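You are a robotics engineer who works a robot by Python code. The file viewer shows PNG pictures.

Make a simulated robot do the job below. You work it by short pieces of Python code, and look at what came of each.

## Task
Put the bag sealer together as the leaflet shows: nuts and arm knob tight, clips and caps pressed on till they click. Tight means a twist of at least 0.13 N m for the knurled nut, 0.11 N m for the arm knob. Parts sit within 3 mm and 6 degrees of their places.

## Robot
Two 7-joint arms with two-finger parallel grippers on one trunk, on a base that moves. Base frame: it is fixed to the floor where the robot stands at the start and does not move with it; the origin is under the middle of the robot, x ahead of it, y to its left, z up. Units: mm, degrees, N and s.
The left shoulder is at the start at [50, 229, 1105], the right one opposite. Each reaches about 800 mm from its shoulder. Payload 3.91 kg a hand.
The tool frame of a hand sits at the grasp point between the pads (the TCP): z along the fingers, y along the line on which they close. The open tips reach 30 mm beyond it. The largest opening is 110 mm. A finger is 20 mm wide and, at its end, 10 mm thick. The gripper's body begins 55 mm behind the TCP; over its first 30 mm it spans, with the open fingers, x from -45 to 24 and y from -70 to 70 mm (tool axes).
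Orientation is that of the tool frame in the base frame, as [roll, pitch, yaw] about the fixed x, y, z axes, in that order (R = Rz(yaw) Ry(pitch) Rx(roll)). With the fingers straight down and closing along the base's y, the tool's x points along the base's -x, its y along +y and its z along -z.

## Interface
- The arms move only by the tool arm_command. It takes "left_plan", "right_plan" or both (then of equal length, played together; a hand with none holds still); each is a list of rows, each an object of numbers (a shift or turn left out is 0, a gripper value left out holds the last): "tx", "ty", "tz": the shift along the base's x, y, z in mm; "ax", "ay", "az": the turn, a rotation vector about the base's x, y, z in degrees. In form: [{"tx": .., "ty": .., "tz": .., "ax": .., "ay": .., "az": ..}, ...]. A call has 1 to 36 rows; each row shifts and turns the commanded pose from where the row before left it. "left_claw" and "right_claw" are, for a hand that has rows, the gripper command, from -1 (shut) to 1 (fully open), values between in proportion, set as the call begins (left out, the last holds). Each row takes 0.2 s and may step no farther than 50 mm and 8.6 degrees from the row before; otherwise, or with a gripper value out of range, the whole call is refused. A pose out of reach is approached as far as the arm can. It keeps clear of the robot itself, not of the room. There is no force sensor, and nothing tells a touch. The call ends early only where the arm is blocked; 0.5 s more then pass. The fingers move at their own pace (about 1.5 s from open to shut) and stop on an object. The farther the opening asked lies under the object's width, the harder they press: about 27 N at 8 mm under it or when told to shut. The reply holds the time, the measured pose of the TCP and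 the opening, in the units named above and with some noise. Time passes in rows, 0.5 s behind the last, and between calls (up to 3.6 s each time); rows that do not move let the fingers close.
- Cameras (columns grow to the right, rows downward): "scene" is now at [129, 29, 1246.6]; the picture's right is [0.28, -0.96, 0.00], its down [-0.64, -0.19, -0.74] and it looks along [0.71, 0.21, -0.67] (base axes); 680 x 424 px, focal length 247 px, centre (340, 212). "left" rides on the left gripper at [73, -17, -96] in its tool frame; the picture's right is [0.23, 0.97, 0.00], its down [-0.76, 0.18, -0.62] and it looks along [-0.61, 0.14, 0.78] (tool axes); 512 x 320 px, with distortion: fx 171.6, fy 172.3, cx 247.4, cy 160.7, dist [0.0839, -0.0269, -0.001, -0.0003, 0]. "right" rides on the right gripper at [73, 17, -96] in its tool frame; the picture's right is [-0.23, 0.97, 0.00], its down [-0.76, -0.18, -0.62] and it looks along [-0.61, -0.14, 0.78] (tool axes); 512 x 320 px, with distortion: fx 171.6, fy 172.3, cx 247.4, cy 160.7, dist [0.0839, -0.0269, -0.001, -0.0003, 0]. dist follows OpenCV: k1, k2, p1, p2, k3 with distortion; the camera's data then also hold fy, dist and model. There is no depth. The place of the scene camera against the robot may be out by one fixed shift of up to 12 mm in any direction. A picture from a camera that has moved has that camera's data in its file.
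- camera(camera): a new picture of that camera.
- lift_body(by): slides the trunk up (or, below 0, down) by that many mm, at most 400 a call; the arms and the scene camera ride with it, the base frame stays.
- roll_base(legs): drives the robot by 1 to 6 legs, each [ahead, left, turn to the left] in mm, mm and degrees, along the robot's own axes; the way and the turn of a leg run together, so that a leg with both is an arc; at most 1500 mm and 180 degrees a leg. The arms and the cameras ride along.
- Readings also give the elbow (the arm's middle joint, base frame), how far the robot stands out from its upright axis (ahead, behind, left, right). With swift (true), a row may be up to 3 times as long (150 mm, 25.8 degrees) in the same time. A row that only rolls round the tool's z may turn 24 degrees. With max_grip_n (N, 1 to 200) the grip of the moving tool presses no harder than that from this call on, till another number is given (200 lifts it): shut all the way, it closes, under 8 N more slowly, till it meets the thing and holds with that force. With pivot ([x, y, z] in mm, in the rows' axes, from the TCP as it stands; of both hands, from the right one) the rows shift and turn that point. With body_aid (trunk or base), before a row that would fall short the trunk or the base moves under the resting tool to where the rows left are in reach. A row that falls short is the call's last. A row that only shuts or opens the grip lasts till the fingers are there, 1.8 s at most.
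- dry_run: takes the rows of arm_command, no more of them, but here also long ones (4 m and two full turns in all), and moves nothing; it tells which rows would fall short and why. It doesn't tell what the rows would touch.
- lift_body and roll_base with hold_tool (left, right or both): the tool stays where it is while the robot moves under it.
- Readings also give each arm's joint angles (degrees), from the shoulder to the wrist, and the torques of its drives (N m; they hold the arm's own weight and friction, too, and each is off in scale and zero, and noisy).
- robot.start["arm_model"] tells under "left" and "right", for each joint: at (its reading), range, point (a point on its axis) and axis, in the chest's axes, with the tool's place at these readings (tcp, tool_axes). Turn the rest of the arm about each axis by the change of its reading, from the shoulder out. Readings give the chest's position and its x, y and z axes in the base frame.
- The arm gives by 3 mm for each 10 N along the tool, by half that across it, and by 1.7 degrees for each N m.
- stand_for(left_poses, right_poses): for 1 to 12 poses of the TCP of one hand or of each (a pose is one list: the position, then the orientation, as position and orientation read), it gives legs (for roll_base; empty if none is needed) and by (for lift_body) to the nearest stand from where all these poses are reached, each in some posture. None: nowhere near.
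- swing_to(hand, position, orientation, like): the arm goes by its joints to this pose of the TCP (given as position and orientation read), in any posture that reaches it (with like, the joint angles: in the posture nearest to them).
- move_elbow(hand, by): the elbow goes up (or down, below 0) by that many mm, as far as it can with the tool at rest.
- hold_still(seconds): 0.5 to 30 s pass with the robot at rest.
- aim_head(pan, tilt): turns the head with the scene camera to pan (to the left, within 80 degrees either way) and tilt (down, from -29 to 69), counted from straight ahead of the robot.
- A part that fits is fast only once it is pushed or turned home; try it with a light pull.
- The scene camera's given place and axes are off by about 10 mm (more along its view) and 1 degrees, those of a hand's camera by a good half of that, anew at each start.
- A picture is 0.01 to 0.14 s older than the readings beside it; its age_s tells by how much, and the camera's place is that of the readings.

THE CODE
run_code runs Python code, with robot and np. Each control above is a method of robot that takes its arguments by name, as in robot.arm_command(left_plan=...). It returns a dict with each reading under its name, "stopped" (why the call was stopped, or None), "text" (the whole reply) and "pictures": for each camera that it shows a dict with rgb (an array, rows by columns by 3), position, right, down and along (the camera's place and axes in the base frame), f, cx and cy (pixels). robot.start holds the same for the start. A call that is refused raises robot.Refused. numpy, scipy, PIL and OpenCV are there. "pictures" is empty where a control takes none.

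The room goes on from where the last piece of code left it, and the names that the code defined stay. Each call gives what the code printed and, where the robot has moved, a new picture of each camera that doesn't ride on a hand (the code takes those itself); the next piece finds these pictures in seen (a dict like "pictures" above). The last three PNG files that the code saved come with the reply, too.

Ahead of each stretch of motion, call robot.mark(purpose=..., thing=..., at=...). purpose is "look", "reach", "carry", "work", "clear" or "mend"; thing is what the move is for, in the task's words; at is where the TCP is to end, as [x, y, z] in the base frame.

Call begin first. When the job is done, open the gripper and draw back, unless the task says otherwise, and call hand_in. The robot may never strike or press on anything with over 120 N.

Request:
begin()

```text
The code runs in /workdir/runs/start0.
time: 0.0
left_position: [491.6, 314.1, 1117.4]
left_orientation: [-180.0, 0.0, -179.9]
left_width: 110.1
left_joint angles: [108.8, 48.8, -80.6, 79.9, -81.1, 115.2, -145.8]
left_joint torques: [13.0, -2.67, 5.21, -1.48, -0.07, 0.02, -0.1]
left_elbow: [256.1, 449.5, 1180.0]
right_position: [412.8, -51.6, 1151.9]
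right_orientation: [-180.0, 0.0, -180.0]
right_width: 110.0
right_joint angles: [109.1, 18.3, -70.6, 87.3, -71.3, 115.2, -103.6]
right_joint torques: [14.52, 0.13, 7.81, -2.49, 0.09, 0.07, 0.12]
right_elbow: [335.3, -309.2, 1208.4]
trunk travel left (down, up): [-325.0, 178.0]
robot x, y, heading: [-2.3, -0.9, 0.1]
stands out: [539.0, 295.0, 514.0, 376.0]
chest position: [0.4, -0.3, 1104.5]
chest axes: [[1.0, 0.0, 0.0], [0.0, 1.0, 0.0], [0.0, 0.0, 1.0]]
head pan, tilt: [16.2, 42.0]
at 0 s; pictures: scene
```

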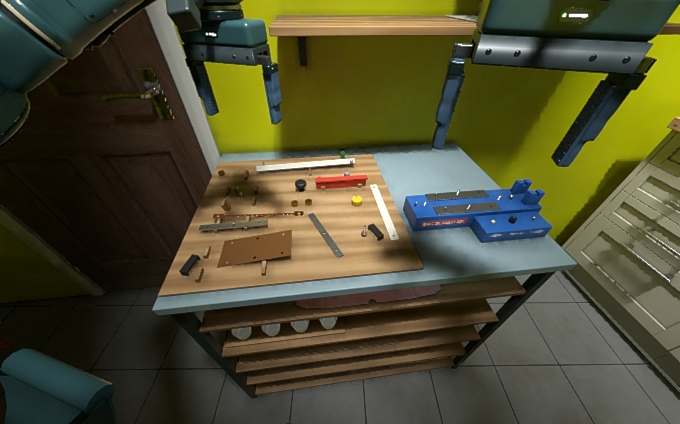

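```python
from PIL import Image
import cv2, json
print(robot.start.keys())
for k,v in robot.start.items():
    if k not in('pictures','text'): print(k, v)
def save(p,name,scale=2,box=None):
    im=Image.fromarray(p['rgb'])
    if box: im=im.crop(box)
    im=im.resize((int(im.width*scale),int(im.height*scale)),Image.LANCZOS); im.save(name)
P={}
for c in ['scene','left','right']:
    r=robot.camera(camera=c); P[c]=r['pictures'][c]
    print({k:v for k,v in P[c].items() if k!='rgb'})
save(P['scene'],'s.png',4,(140,130,590,320))
save(P['left'],'l.png',3); save(P['right'],'r.png',3)
```

```text
dict_keys(['stopped', 'text', 'time', 'left_position', 'left_orientation', 'left_width', 'left_joint angles', 'left_joint torques', 'left_elbow', 'right_position', 'right_orientation', 'right_width', 'right_joint angles', 'right_joint torques', 'right_elbow', 'trunk travel left (down, up)', 'robot x, y, heading', 'stands out', 'chest position', 'chest axes', 'head pan, tilt', 'pictures', 'arm_model'])
stopped None
time 0.0
left_position [491.6, 314.1, 1117.4]
left_orientation [-180.0, 0.0, -179.9]
left_width 110.1
left_joint angles [108.8, 48.8, -80.6, 79.9, -81.1, 115.2, -145.8]
left_joint torques [13.0, -2.67, 5.21, -1.48, -0.07, 0.02, -0.1]
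left_elbow [256.1, 449.5, 1180.0]
right_position [412.8, -51.6, 1151.9]
right_orientation [-180.0, 0.0, -180.0]
right_width 110.0
right_joint angles [109.1, 18.3, -70.6, 87.3, -71.3, 115.2, -103.6]
right_joint torques [14.52, 0.13, 7.81, -2.49, 0.09, 0.07, 0.12]
right_elbow [335.3, -309.2, 1208.4]
trunk travel left (down, up) [-325.0, 178.0]
robot x, y, heading [-2.3, -0.9, 0.1]
stands out [539.0, 295.0, 514.0, 376.0]
chest position [0.4, -0.3, 1104.5]
chest axes [[1.0, 0.0, 0.0], [0.0, 1.0, 0.0], [0.0, 0.0, 1.0]]
head pan, tilt [16.2, 42.0]
arm_model {'left': {'at': [108.79, 48.81, -80.57, 79.92, -81.11, 115.16, -145.81], 'range': [[-66.0, 170.0], [-23.0, 147.0], [-147.0, 147.0], [2.0, 144.0], [-164.0, 164.0], [-115.0, 115.0], [-172.0, 172.0]], 'point': [[50.0, 164.6, 0.0], [50.0, 229.0, 0.0], [108.0, 299.0, 19.7], [256.3, 449.3, 73.6], [338.2, 417.6, 117.2], [491.0, 314.0, 204.0], [491.0, 314.0, 149.0]], 'axis': [[0.0, -1.0, 0.0], [-0.322, 0.0, 0.9467], [-0.6234, -0.7526, -0.2121], [0.4344, -0.1079, -0.8942], [-0.7492, 0.5078, -0.4253], [0.5611, 0.8277, -0.0001], [0.0, 0.0001, 1.0]], 'slides': [False, False, False, False, False, False, False], 'tcp': [491.0, 314.0, 14.0], 'tool_axes': [[-1.0, -0.001, 0.0], [-0.001, 1.0, -0.0001], [0.0, -0.0001, -1.0]]}, 'right': {'at': [109.08, 18.31, -70.58, 87.32, -71.26, 115.16, -103.62], 'range': [[-66.0, 170.0], [-23.0, 147.0], [-147.0, 147.0], [2.0, 144.0], [-164.0, 164.0], [-115.0, 115.0], [-172.0, 172.0]], 'point': [[50.0, -164.6, 0.0], [50.0, -229.0, 0.0], [133.4, -258.2, 28.9], [331.6, -308.5, 104.4], [369.8, -231.2, 151.1], [413.3, -51.7, 237.8], [413.3, -51.7, 182.8]], 'axis': [[0.0, -1.0, 0.0], [0.3269, 0.0, -0.9451], [0.8972, -0.3142, 0.3103], [-0.407, -0.3157, 0.8571], [0.2131, 0.8796, 0.4252], [-0.9719, 0.2355, 0.0], [0.0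, 0.0, -1.0]], 'slides': [False, False, False, False, False, False, False], 'tcp': [413.3, -51.7, 47.8], 'tool_axes': [[-1.0, -0.0001, 0.0], [-0.0001, 1.0, 0.0], [0.0, 0.0, -1.0]]}}
{'position': array([ 129. ,   29. , 1246.6]), 'right': array([ 0.2789, -0.9603,  0.    ]), 'down': array([-0.6422, -0.1865, -0.7435]), 'along': array([ 0.7139,  0.2074, -0.6688]), 'f': 247.2, 'cx': 340.0, 'cy': 212.0, 'age_s': 0.028}
{'position': array([ 418.3,  297.7, 1215.5]), 'right': array([-2.276e-01,  9.737e-01,  9.000e-04]), 'down': array([0.7621, 0.1776, 0.6227]), 'along': array([ 0.6062,  0.1424, -0.7825]), 'f': 171.6, 'cx': 247.4, 'cy': 160.7, 'fy': 172.3, 'dist': array([ 0.0839, -0.0269, -0.001 , -0.0003,  0.    ]), 'model': 'radial', 'age_s': 0.05}
{'position': array([ 339.9,  -34.5, 1248.6]), 'right': array([ 0.2272,  0.9739, -0.002 ]), 'down': array([ 0.7615, -0.1764,  0.6236]), 'along': array([ 0.6069, -0.1431, -0.7818]), 'f': 171.6, 'cx': 247.4, 'cy': 160.7, 'fy': 172.3, 'dist': array([ 0.0839, -0.0269, -0.001 , -0.0003,  0.    ]), 'model': 'radial', 'age_s': 0.045}
at 0 s; pictures: s.png, l.png, r.png
```

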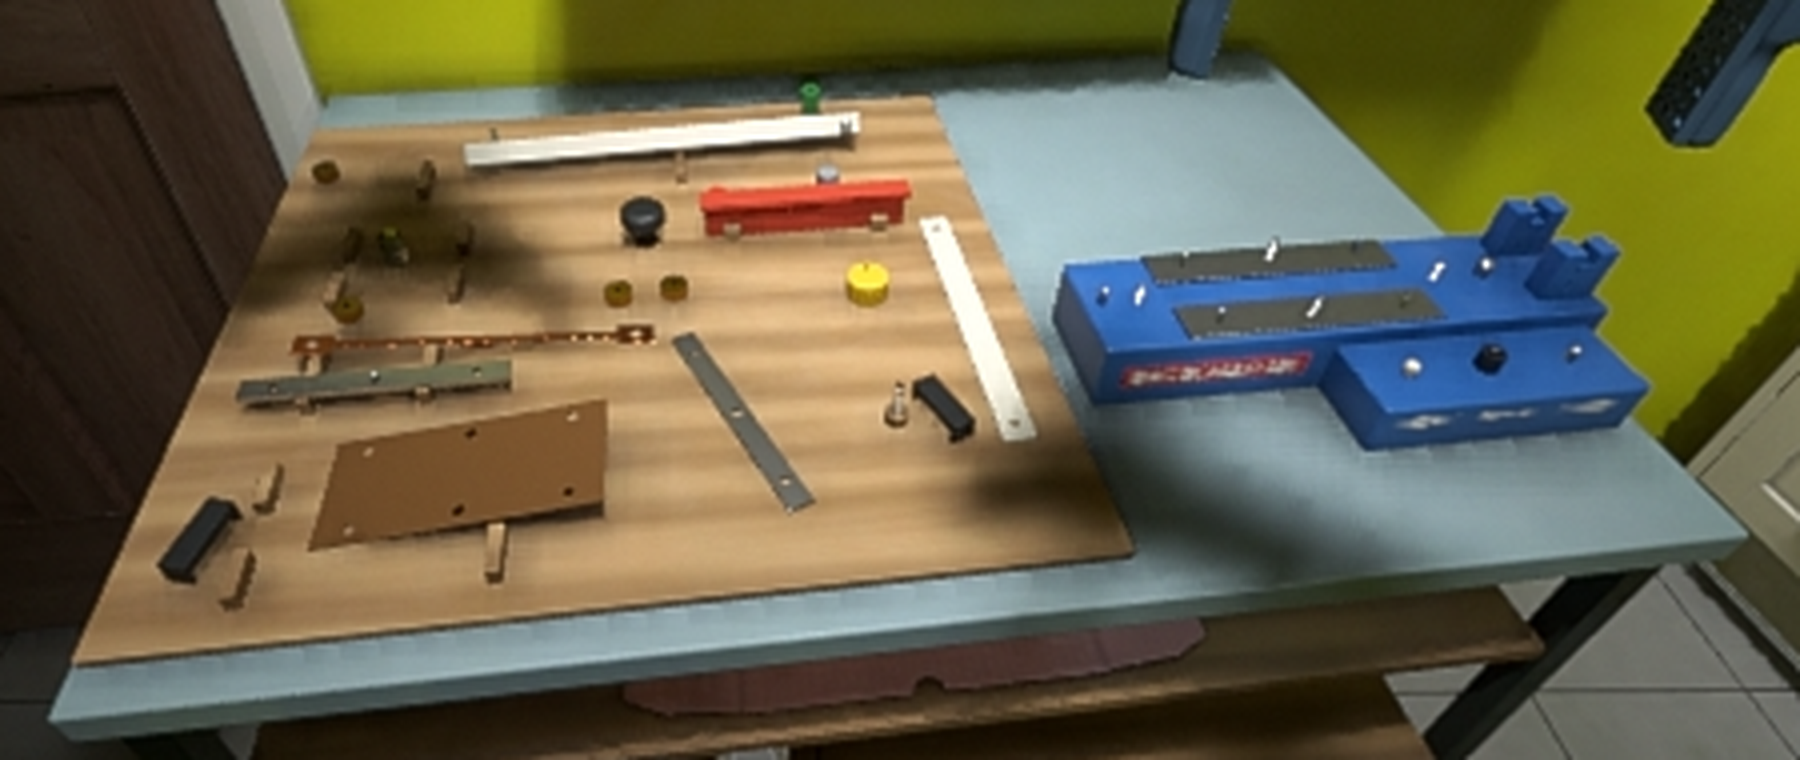

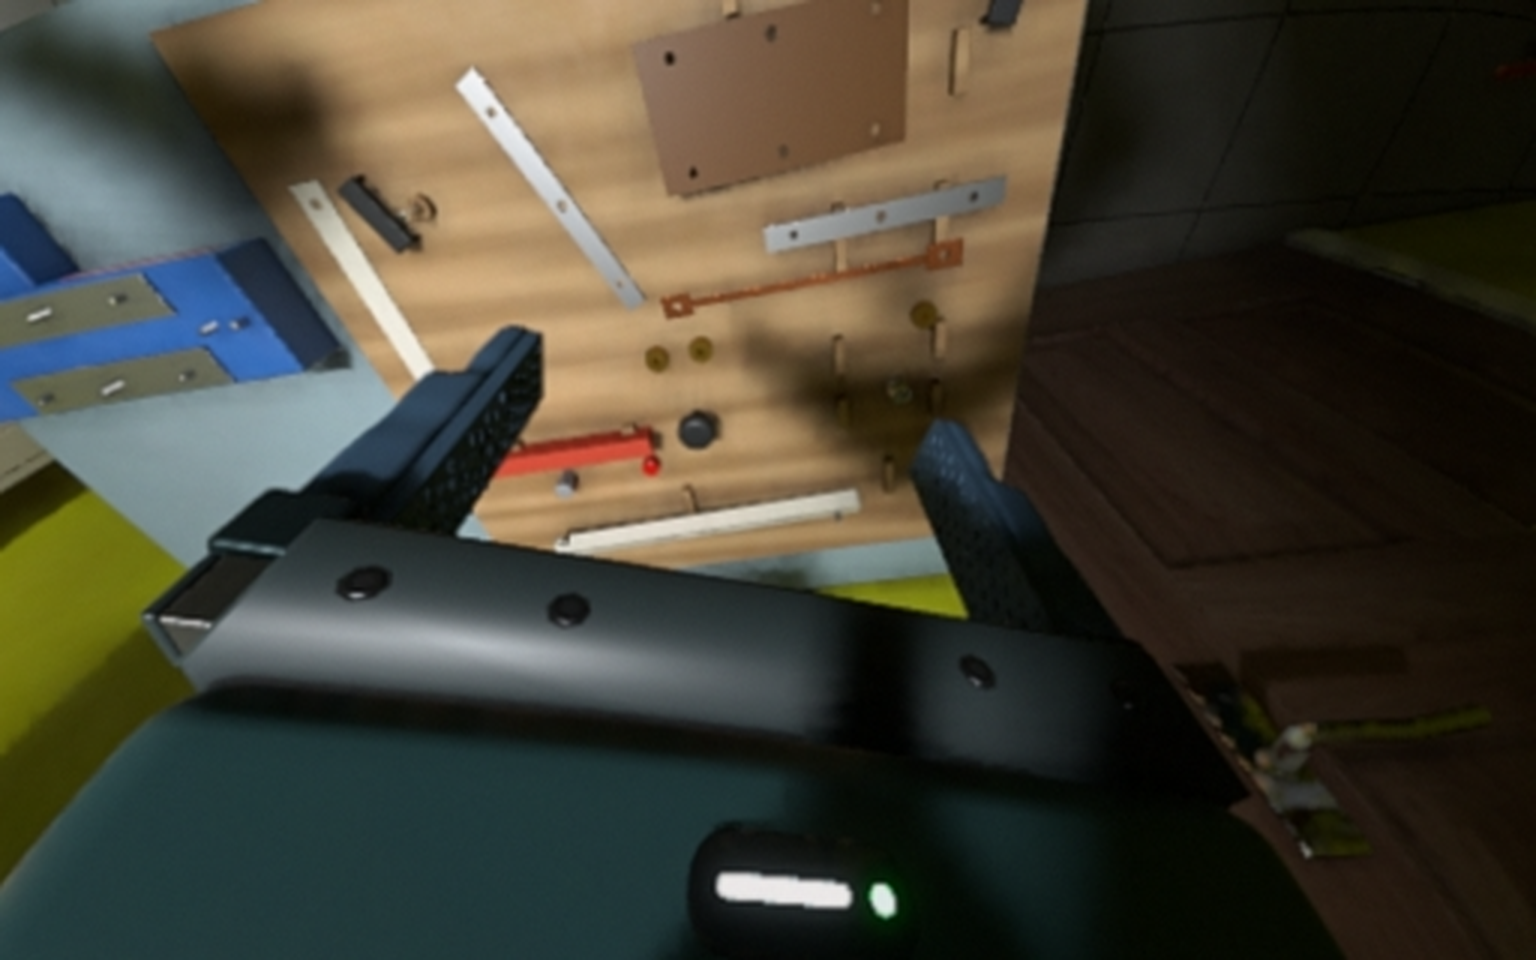

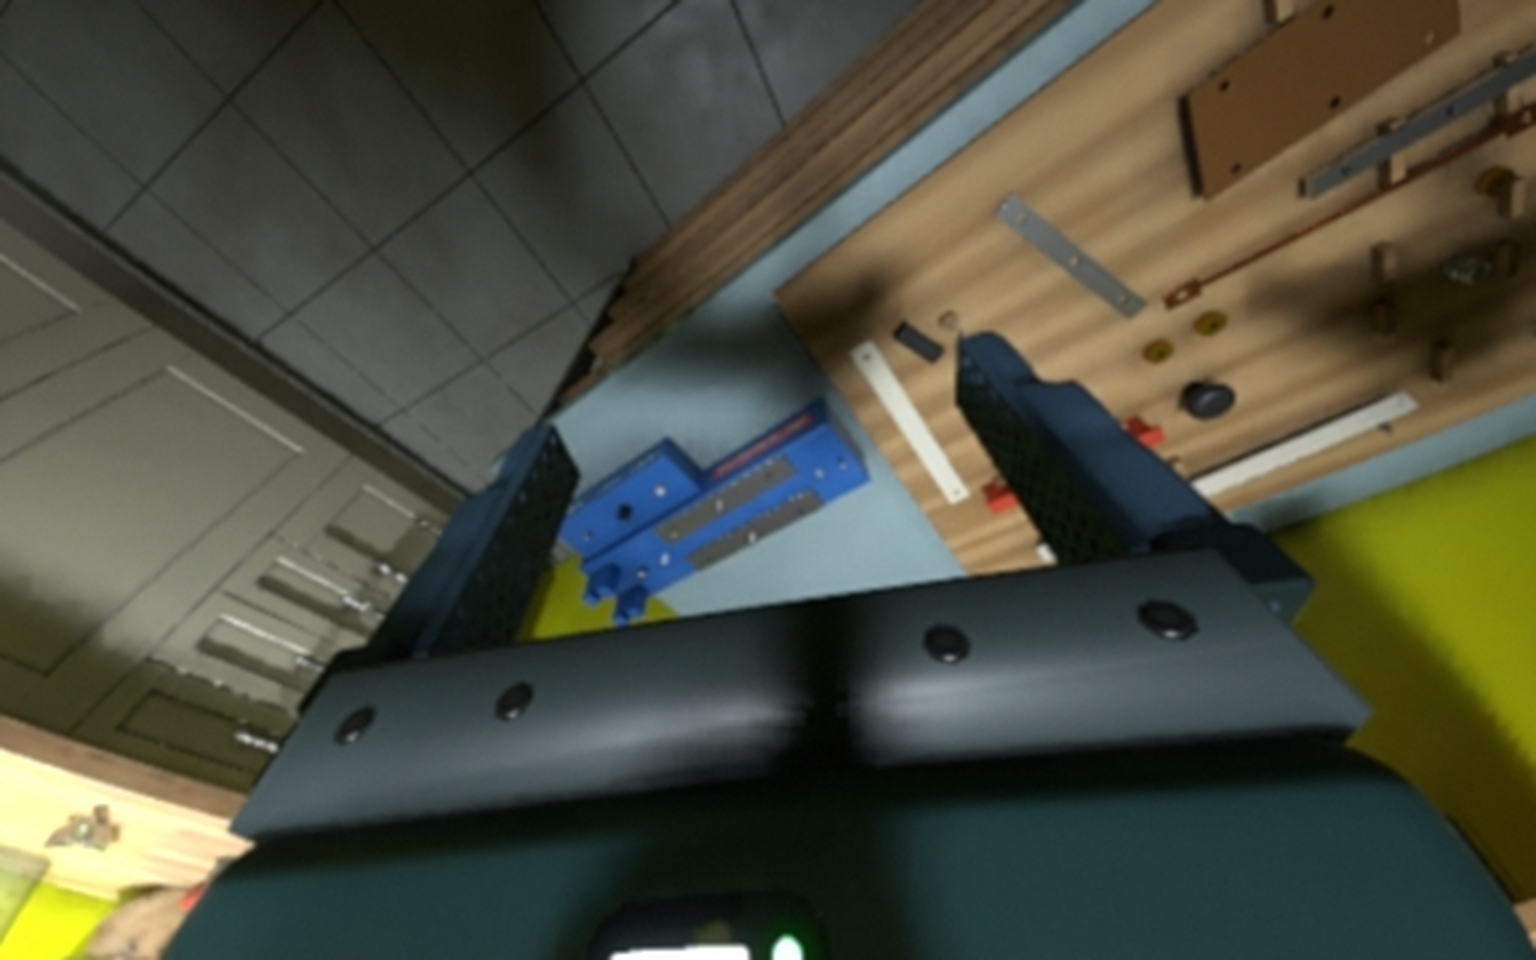

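```python
save(P['scene'],'s0.png',2.5)
robot.mark(purpose="look",thing="leaflet",at=[412.8,-51.6,1151.9])
r=robot.aim_head(pan=5,tilt=10)
print(r['text'])
p=robot.camera(camera='scene')['pictures']['scene']; P['s1']=p
save(p,'s.png',2.5)
```

```text
time: 1.4
left_position: [491.6, 314.1, 1117.4]
left_orientation: [-180.0, 0.0, -179.9]
left_width: 110.1
left_joint angles: [108.8, 48.8, -80.6, 79.9, -81.1, 115.2, -145.8]
left_joint torques: [13.3, -2.79, 5.53, -1.43, -0.03, -0.01, -0.08]
left_elbow: [256.1, 449.5, 1180.0]
right_position: [412.7, -51.6, 1151.9]
right_orientation: [-180.0, 0.0, -180.0]
right_width: 110.0
right_joint angles: [109.1, 18.3, -70.6, 87.3, -71.3, 115.2, -103.6]
right_joint torques: [14.53, 0.02, 7.84, -2.25, 0.05, 0.04, 0.12]
right_elbow: [335.3, -309.2, 1208.4]
trunk travel left (down, up): [-325.0, 178.0]
robot x, y, heading: [-2.3, -0.9, 0.1]
stands out: [539.0, 295.0, 514.0, 376.0]
chest position: [0.4, -0.3, 1104.5]
chest axes: [[1.0, 0.0, 0.0], [0.0, 1.0, 0.0], [0.0, 0.0, 1.0]]
head pan, tilt: [5.1, 10.1]
at 1 s; pictures: scene, s0.png, s.png
```

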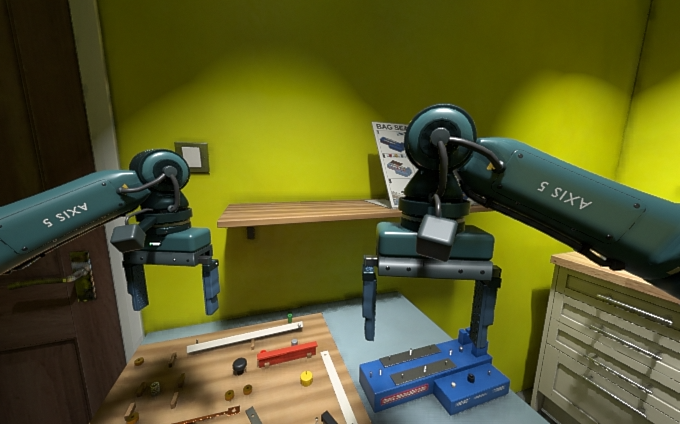

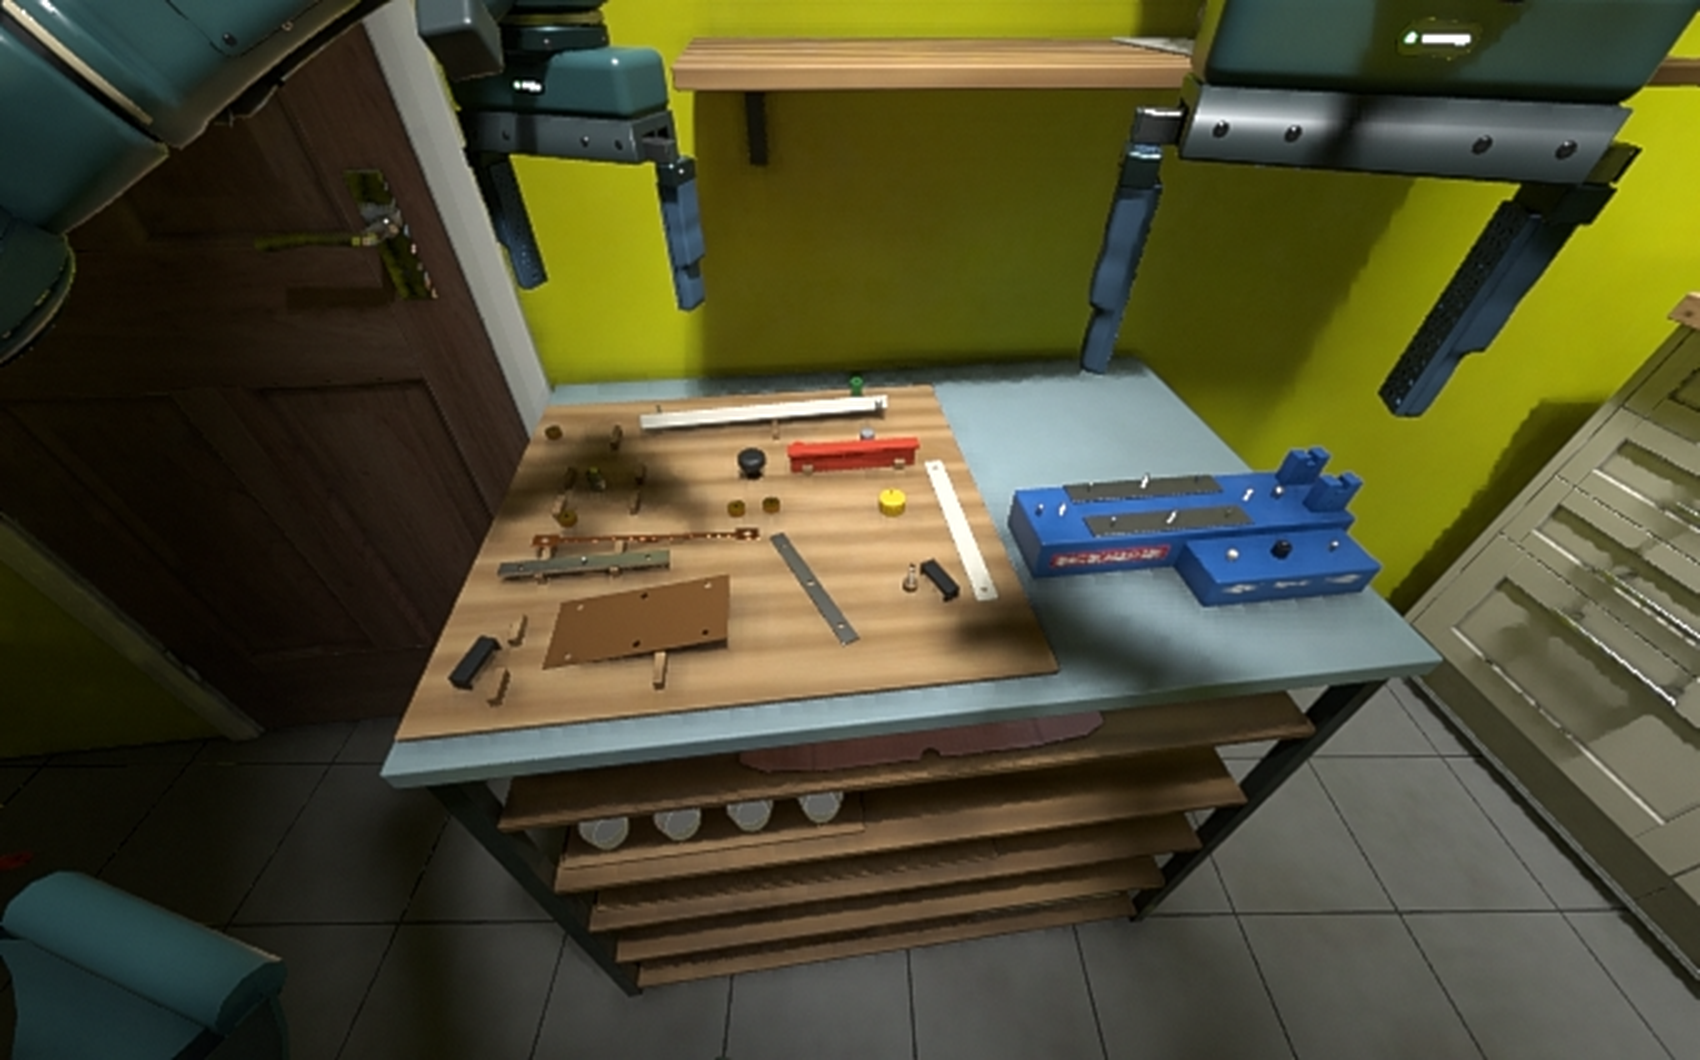

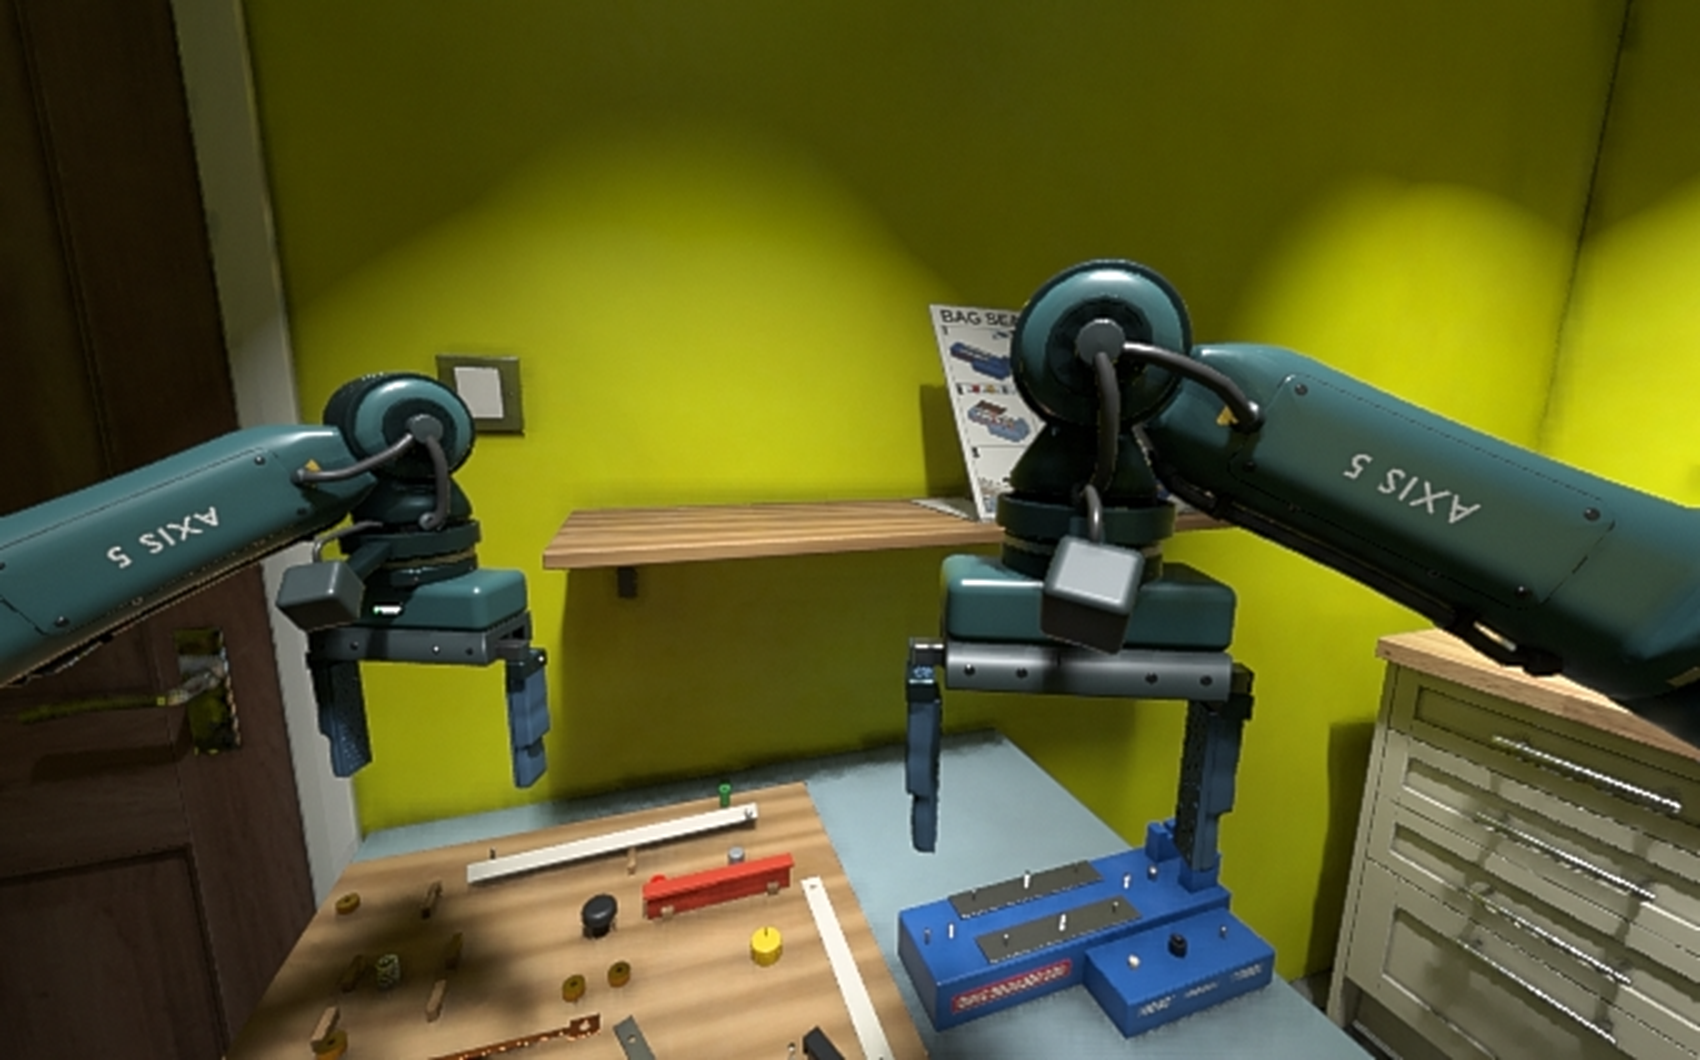

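```python
from scipy.spatial.transform import Rotation as Rot
from scipy.optimize import least_squares
from PIL import ImageDraw
np.set_printoptions(precision=2,suppress=True,linewidth=160)
def camR(p): 
    M=np.array([p['right'],p['down'],p['along']]).T
    u,_,vt=np.linalg.svd(M); return u@vt
def Kof(p): return np.array([[p['f'],0,p['cx']],[0,p.get('fy',p['f']),p['cy']],[0,0,1.]])
def ray(p,uv):
    d=np.array(p.get('dist',np.zeros(5)),float)
    n=cv2.undistortPointsIter(np.array([[uv]],float),Kof(p),d,None,None,(3,50,1e-9))[0,0]
    v=camR(p)@np.array([n[0],n[1],1.]); return np.array(p['position'],float),v/np.linalg.norm(v)
def proj(p,X):
    X=np.atleast_2d(np.array(X,float)); c=(X-p['position'])@camR(p)
    x=c[:,0]/c[:,2]; y=c[:,1]/c[:,2]; k1,k2,p1,p2,k3=p.get('dist',np.zeros(5))
    r2=x*x+y*y; s=1+k1*r2+k2*r2**2+k3*r2**3
    xd=x*s+2*p1*x*y+p2*(r2+2*x*x); yd=y*s+p1*(r2+2*y*y)+2*p2*x*y
    return np.stack([p['f']*xd+p['cx'],p.get('fy',p['f'])*yd+p['cy']],1)
def onz(p,uv,z):
    o,v=ray(p,uv); return o+v*(z-o[2])/v[2]
def tri(obs):
    A=np.zeros((3,3));b=np.zeros(3);rs=[]
    for p,uv in obs:
        o,v=ray(p,uv);M=np.eye(3)-np.outer(v,v);A+=M;b+=M@o;rs.append((o,M))
    X=np.linalg.solve(A,b); return X,[round(float(np.linalg.norm(M@(X-o))),1) for o,M in rs]
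S=lambda x,y:(x/4+140-.5,y/4+130-.5); H=lambda x,y:(x/3-.5,y/3-.5)
print(tri([(P['scene'],S(736,413)),(P['left'],H(562,206)),(P['right'],H(1074,260))]))
print(tri([(P['scene'],S(1015,423)),(P['left'],H(316,204)),(P['right'],H(867,356))]))
print(tri([(P['scene'],S(1134,553)),(P['left'],H(152,34)),(P['right'],H(776,293))]))
print(tri([(P['scene'],S(568,492)),(P['left'],H(669,58)),(P['right'],H(1224,86))]))
print(tri([(P['scene'],S(1103,297)),(P['left'],H(238,324)),(P['right'],H(842,462))]))
print({k:v for k,v in P['s1'].items() if k!='rgb'})
for uv in [(385,778),(1440,660),(1143,360),(550,385)]:
    print(onz(P['scene'],(uv[0]/2.5,uv[1]/2.5),850))
for uv in [(930,305),(980,520),(912,500),(545,553),(572,512)]:
    o,v=ray(P['s1'],(uv[0]/2.5,uv[1]/2.5)); print([o+v*(x-o[0])/v[0] for x in (700,800,900)])
```

```text
(array([525.44, 190.68, 797.88]), [4.6, 1.1, 4.3])
(array([569.09,  23.88, 793.92]), [5.7, 0.4, 5.4])
(array([494.19, -49.9 , 789.17]), [7.5, 0.4, 7.3])
(array([429.5 , 255.77, 813.14]), [4.8, 0.6, 4.7])
(array([646.83, -15.25, 843.93]), [6.1, 0.8, 5.9])
{'position': array([ 148.5,   10.6, 1310.5]), 'right': array([ 0.09, -1.  ,  0.  ]), 'down': array([-0.17, -0.02, -0.98]), 'along': array([ 0.98,  0.09, -0.17]), 'f': 247.2, 'cx': 340.0, 'cy': 212.0, 'age_s': 0.026}
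[230.03 379.67 850.  ]
[ 535.19 -330.82  850.  ]
[1002.77 -138.95  850.  ]
[714.08 604.51 850.  ]
[array([ 700.  ,   -8.53, 1406.52]), array([ 800.  ,  -12.  , 1423.94]), array([ 900.  ,  -15.47, 1441.35])]
[array([ 700.  ,  -56.85, 1223.13]), array([ 800.  ,  -69.08, 1207.29]), array([ 900.  ,  -81.31, 1191.45])]
[array([ 700.  ,    3.71, 1240.38]), array([ 800.  ,    2.46, 1227.67]), array([ 900.  ,    1.22, 1214.96])]
[array([ 700.  ,  352.9 , 1185.29]), array([ 800.  ,  414.97, 1162.58]), array([ 900.  ,  477.04, 1139.88])]
[array([ 700.  ,  322.57, 1225.4 ]), array([ 800.  ,  379.13, 1209.96]), array([ 900.  ,  435.7 , 1194.53])]
at 1 s; pictures: none, as the robot has not moved
```

```python
def ortho(p,z,x0,x1,y0,y1,res=1.0,ang=0,grid=50,org=(0,0),name=None,marks=None,gain=1.0):
    # top view; up = +x', left = +y' in a frame turned by ang about org
    xs=np.arange(x1,x0,-res); ys=np.arange(y1,y0,-res)
    XX,YY=np.meshgrid(xs,ys,indexing='ij'); c,s=np.cos(np.radians(ang)),np.sin(np.radians(ang))
    W=np.stack([org[0]+c*XX-s*YY,org[1]+s*XX+c*YY,np.full_like(XX,z)],-1).reshape(-1,3)
    uv=proj(p,W).reshape(XX.shape+(2,)).astype(np.float32)
    cc=((W-p['position'])@camR(p)); bad=((cc[:,2]<=0)|(np.hypot(cc[:,0],cc[:,1])>1.9*cc[:,2])).reshape(XX.shape)
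    uv[bad]=-10
    im=cv2.remap(p['rgb'],uv[...,0],uv[...,1],cv2.INTER_CUBIC)
    if gain!=1: im=(255*(im/255.)**(1/gain)).astype(np.uint8)
    im=Image.fromarray(im); d=ImageDraw.Draw(im,'RGBA')
    if grid:
        for x in np.arange(np.ceil(x0/grid)*grid,x1,grid):
            d.line([(0,(x1-x)/res),(im.width,(x1-x)/res)],fill=(255,255,255,50)); d.text((2,(x1-x)/res),'%g'%x,fill=(0,255,255,255))
        for y in np.arange(np.ceil(y0/grid)*grid,y1,grid):
            d.line([((y1-y)/res,0),((y1-y)/res,im.height)],fill=(255,255,255,50)); d.text(((y1-y)/res+2,2),'%g'%y,fill=(0,255,255,255))
    for m in (marks or []):
        X,Y=(y1-m[1])/res,(x1-m[0])/res; d.line([(X-6,Y),(X+6,Y)],fill=(255,0,255,255)); d.line([(X,Y-6),(X,Y+6)],fill=(255,0,255,255))
    if name: im.save(name)
    return im
ortho(P['scene'],790,330,1050,-680,420,0.7,23,name='o.png')
ortho(P['left'],790,330,1050,-680,420,0.7,23,name='o2.png')
print(robot.stand_for(right_poses=[[750,-280,860,180,0,-157],[650,-15,860,180,0,-157]],left_poses=[[850,150,800,180,0,-157],[320,400,800,180,0,-157],[750,-200,860,180,0,-157]]))
```

```text
{'stopped': None, 'text': 'legs: None\nby: None', 'legs': None, 'by': None, 'pictures': {}}
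at 1 s; pictures: scene, o.png, o2.png
```

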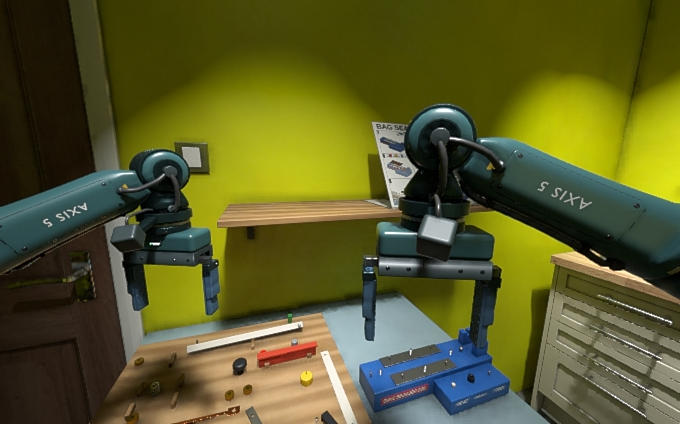

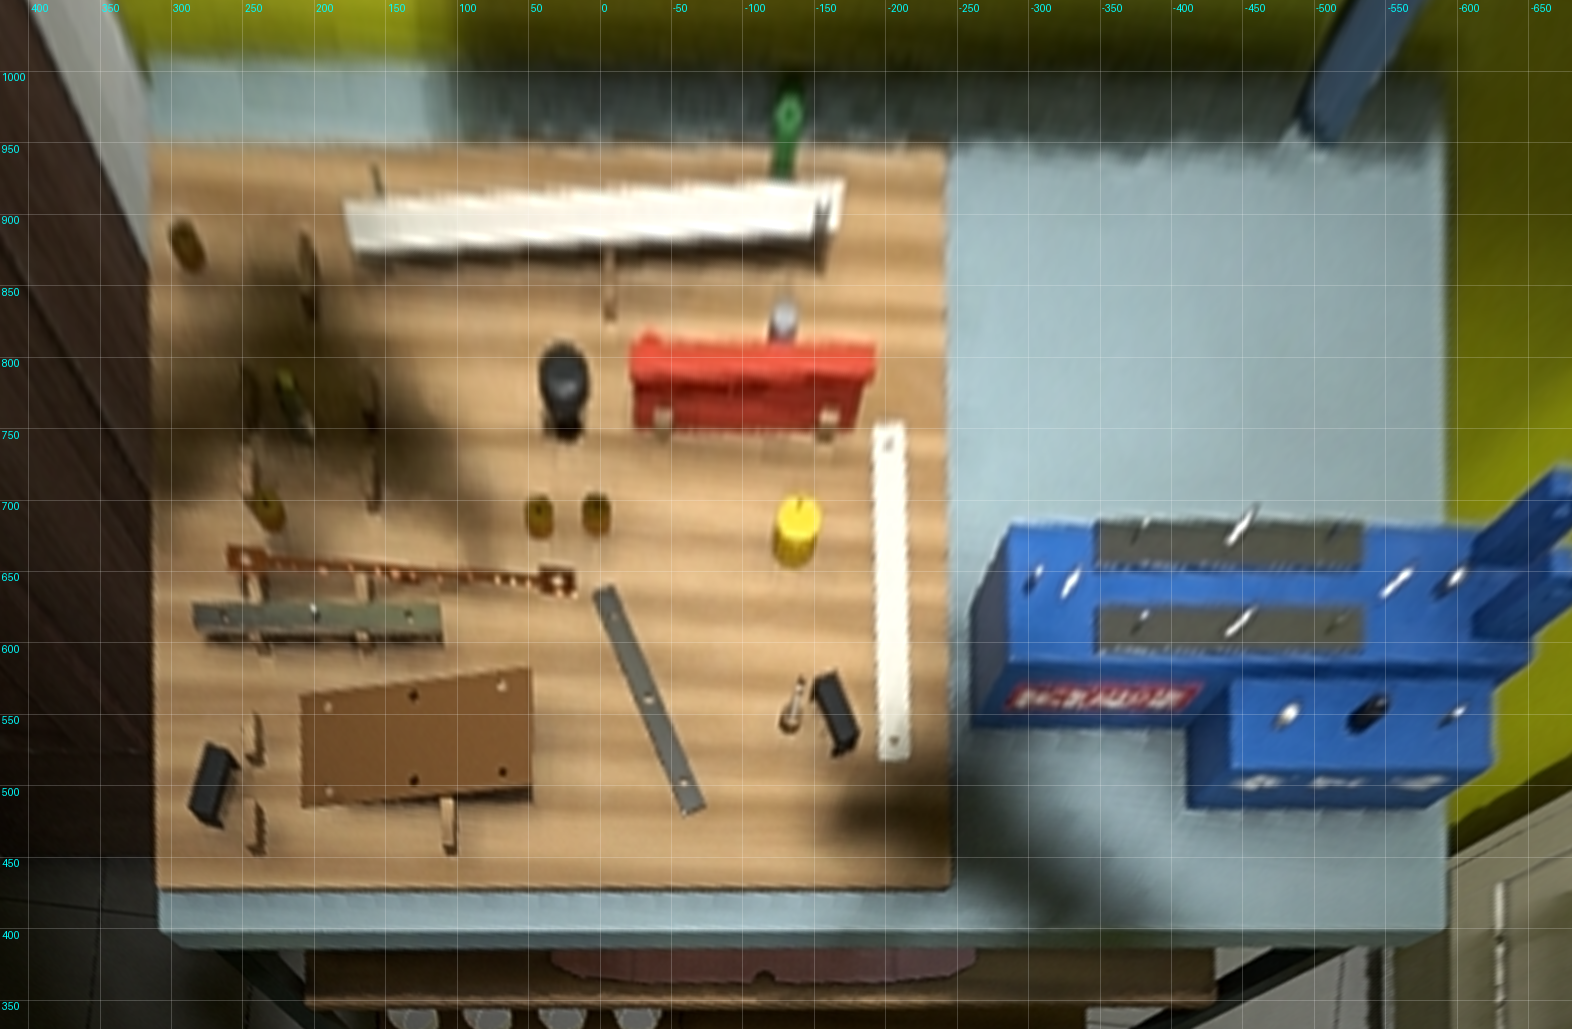

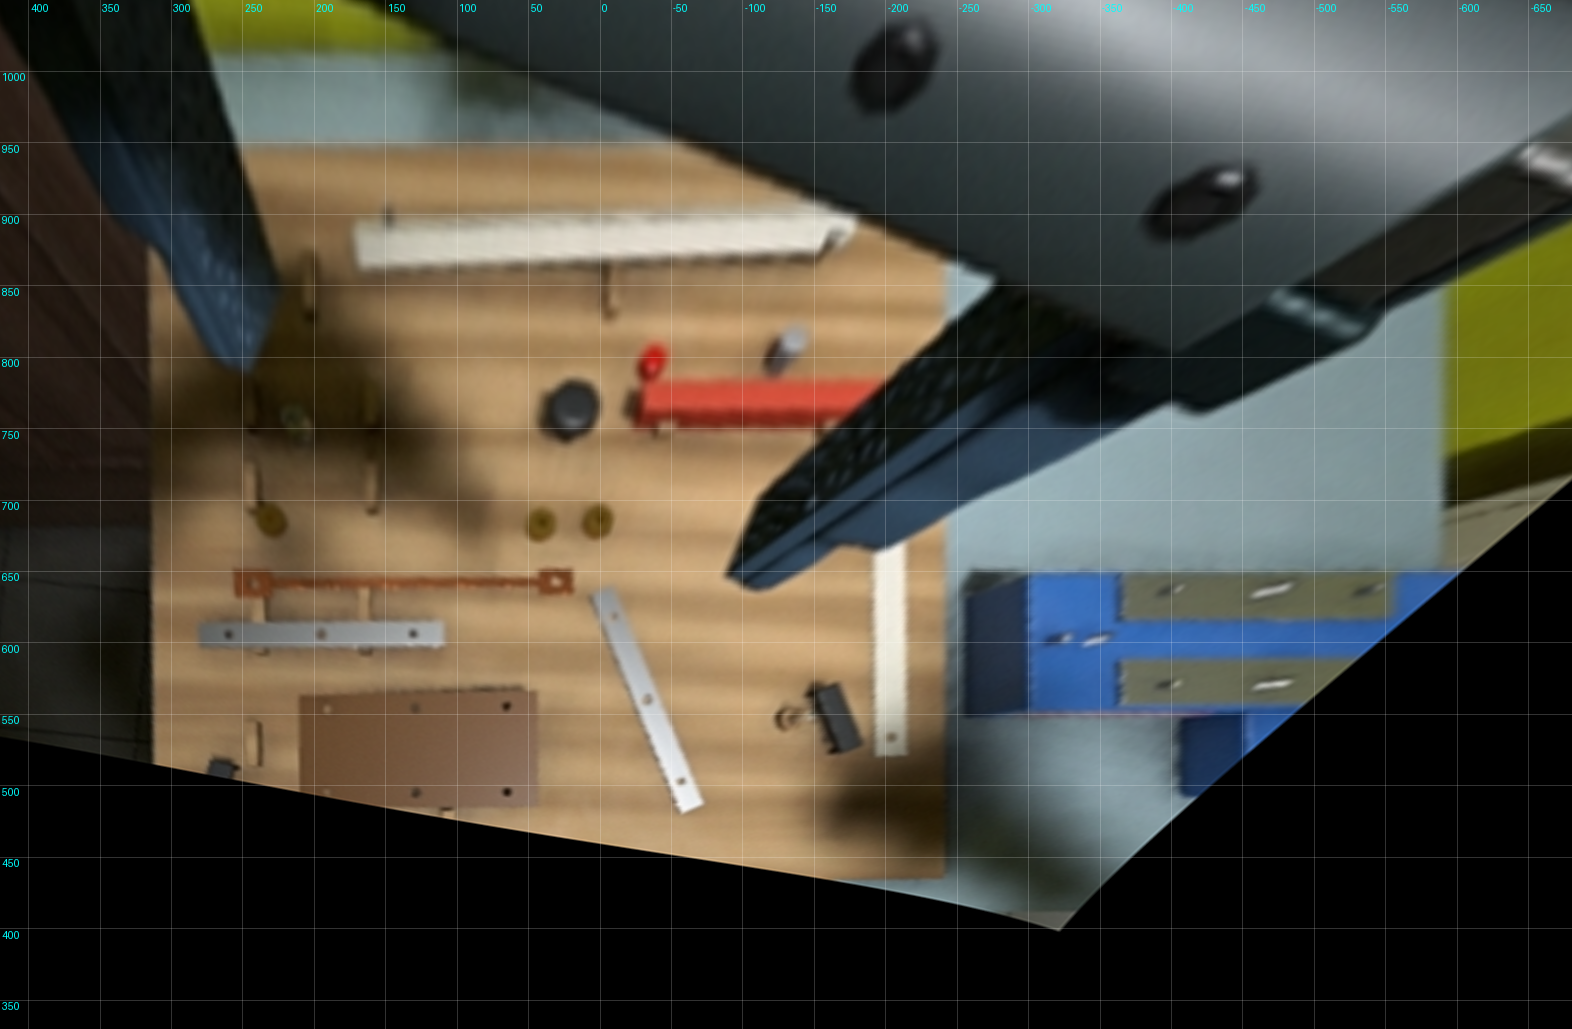

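```python
robot.mark(purpose="look",thing="room between the base and the table",at=[412.8,-51.6,1151.9])
r=robot.aim_head(pan=10,tilt=66)
p=robot.camera(camera='scene')['pictures']['scene']; P['s2']=p
im=Image.fromarray((255*(p['rgb']/255.)**0.6).astype(np.uint8)).resize((1700,1060),Image.LANCZOS); im.save('s.png')
print({k:v for k,v in p.items() if k!='rgb'})
```

```text
{'position': array([  98.9,   12.2, 1209.6]), 'right': array([ 0.17, -0.99,  0.  ]), 'down': array([-0.9 , -0.16, -0.41]), 'along': array([ 0.4 ,  0.07, -0.91]), 'f': 247.2, 'cx': 340.0, 'cy': 212.0, 'age_s': 0.037}
at 3 s; pictures: scene, s.png
```

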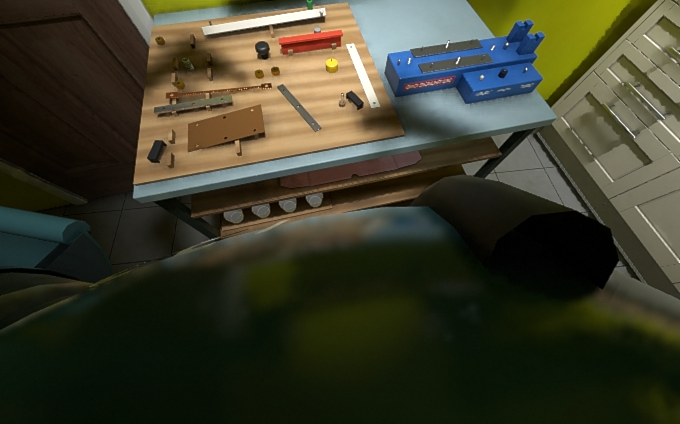

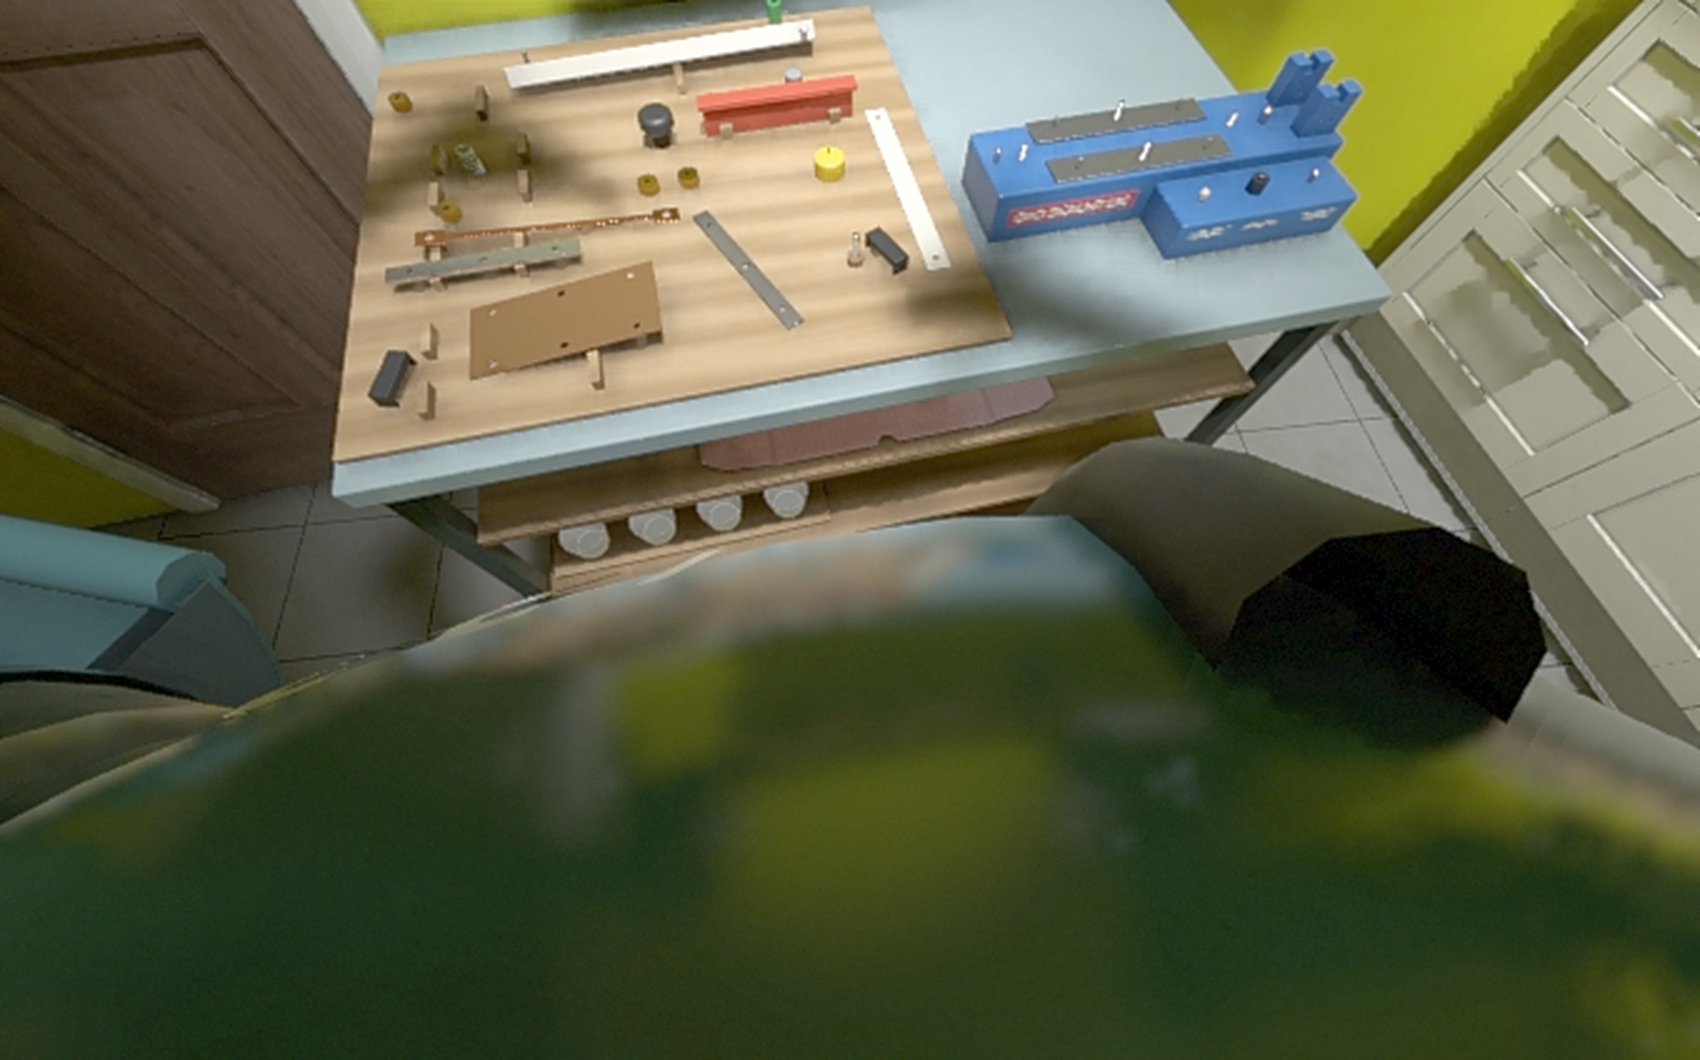

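```python
TH=23.0
RT=Rot.from_euler('z',TH,degrees=True).as_matrix()
def T(X): return np.array(X,float)@RT      # base -> table frame (a,l,z)
def B(X): return np.array(X,float)@RT.T    # table -> base
p=P['scene']
for uv in [(635,993),(1135,920)]: print('leg',T(onz(p,(uv[0]/2.5,uv[1]/2.5),0)))
for uv in [(637,985),(615,958),(590,925),(555,888),(498,825)]:
    print([T(onz(p,(uv[0]/2.5,uv[1]/2.5),z)) for z in (100,250,400,550,650)])
for uv in [(1133,912),(1163,883),(1200,843),(1245,797),(1312,728)]:
    print([T(onz(p,(uv[0]/2.5,uv[1]/2.5),z)) for z in (100,250,400,550,650)])
for u in (0,170,340,510,679): print('bottom',onz(p,(u,423),0),onz(p,(u,423),300))
for uv in [(1395,612),(1700,990),(1560,850)]: print('cab',T(onz(p,(uv[0]/2.5,uv[1]/2.5),0)))
for uv in [(285,1040),(283,965)]: print('chair',T(onz(p,(uv[0]/2.5,uv[1]/2.5),0)),T(onz(p,(uv[0]/2.5,uv[1]/2.5),500)))
AM=robot.start['arm_model']
def fk(h,q,full=False):
    m=AM[h]; R=np.eye(3); t=np.zeros(3); pts=[]; axs=[]
    for i in range(7):
        a=np.array(m['axis'][i]); a=a/np.linalg.norm(a); pt=np.array(m['point'][i])
        pts.append(R@pt+t); axs.append(R@a)
        Ri=Rot.from_rotvec(a*np.radians(q[i]-m['at'][i])).as_matrix()
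        t=R@(pt-Ri@pt)+t; R=R@Ri
    X=R@np.array(m['tcp'])+t; Rt=R@np.array(m['tool_axes']).T
    return (X,Rt,np.array(pts),np.array(axs)) if full else (X,Rt)
def ik(h,X,R,q0):
    m=AM[h]; lo,hi=np.array(m['range']).T; q0=np.clip(q0,lo+.5,hi-.5)
    def f(q):
        x,r=fk(h,q); return np.r_[x-X,300*Rot.from_matrix(r@R.T).as_rotvec(),0.01*(q-q0)]
    s=least_squares(f,q0,bounds=(lo,hi),max_nfev=60); return s.x,np.linalg.norm(s.fun[:6])
print(fk('left',robot.start['left_joint angles']))
```

```text
leg [416.81 298.43   0.  ]
leg [ 419.86 -567.03    0.  ]
[array([403.64, 270.94, 100.  ]), array([367.85, 232.39, 250.  ]), array([332.06, 193.84, 400.  ]), array([296.28, 155.3 , 550.  ]), array([272.42, 129.6 , 650.  ])]
[array([443.34, 309.91, 100.  ]), array([402.35, 266.26, 250.  ]), array([361.37, 222.62, 400.  ]), array([320.39, 178.98, 550.  ]), array([293.07, 149.88, 650.  ])]
[array([494.55, 357.51, 100.  ]), array([446.87, 307.64, 250.  ]), array([399.19, 257.76, 400.  ]), array([351.51, 207.89, 550.  ]), array([319.72, 174.65, 650.  ])]
[array([557.77, 426.64, 100.  ]), array([501.82, 367.72, 250.  ]), array([445.87, 308.81, 400.  ]), array([389.92, 249.89, 550.  ]), array([352.61, 210.62, 650.  ])]
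[array([677.5 , 553.52, 100.  ]), array([605.89, 478.01, 250.  ]), array([534.27, 402.49, 400.  ]), array([462.66, 326.98, 550.  ]), array([414.91, 276.63, 650.  ])]
[array([ 408.01, -525.48,  100.  ]), array([ 371.65, -459.84,  250.  ]), array([ 335.29, -394.2 ,  400.  ]), array([ 298.93, -328.55,  550.  ]), array([ 274.69, -284.79,  650.  ])]
[array([ 443.52, -595.94,  100.  ]), array([ 402.52, -521.08,  250.  ]), array([ 361.51, -446.22,  400.  ]), array([ 320.51, -371.36,  550.  ]), array([ 293.17, -321.45,  650.  ])]
[array([ 497.32, -693.11,  100.  ]), array([ 449.27, -605.54,  250.  ]), array([ 401.23, -517.97,  400.  ]), array([ 353.19, -430.4 ,  550.  ]), array([ 321.16, -372.01,  650.  ])]
[array([ 565.1, -821.1,  100. ]), array([ 508.19, -716.79,  250.  ]), array([ 451.28, -612.47,  400.  ]), array([ 394.37, -508.15,  550.  ]), array([ 356.43, -438.61,  650.  ])]
[array([  682.4 , -1041.35,   100.  ]), array([ 610.15, -908.22,  250.  ]), array([ 537.89, -775.09,  400.  ]), array([ 465.64, -641.96,  550.  ]), array([ 417.46, -553.21,  650.  ])]
bottom [ -79.38 1338.41    0.  ] [ -29.23 1023.29  300.  ]
bottom [104.09 706.74   0.  ] [110.08 543.64 300.  ]
bottom [287.55  75.08   0.  ] [249.39  63.99 300.  ]
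bottom [ 471.   -556.56    0.  ] [ 388.7  -415.64  300.  ]
bottom [  653.38 -1184.46     0.  ] [ 527.18 -892.44  300.  ]
cab [ 1016.39 -1572.07     0.  ]
cab [  212.69 -1446.35     0.  ]
cab [  435.61 -1428.87     0.  ]
chair [420.3  836.79   0.  ] [303.9  491.65 500.  ]
chair [526.95 895.22   0.  ] [367.77 526.65 500.  ]
(array([490.92, 314.08,  13.95]), array([[-1., -0., -0.],
       [-0.,  1.,  0.],
       [ 0.,  0., -1.]]))
at 3 s; pictures: none, as the robot has not moved
```

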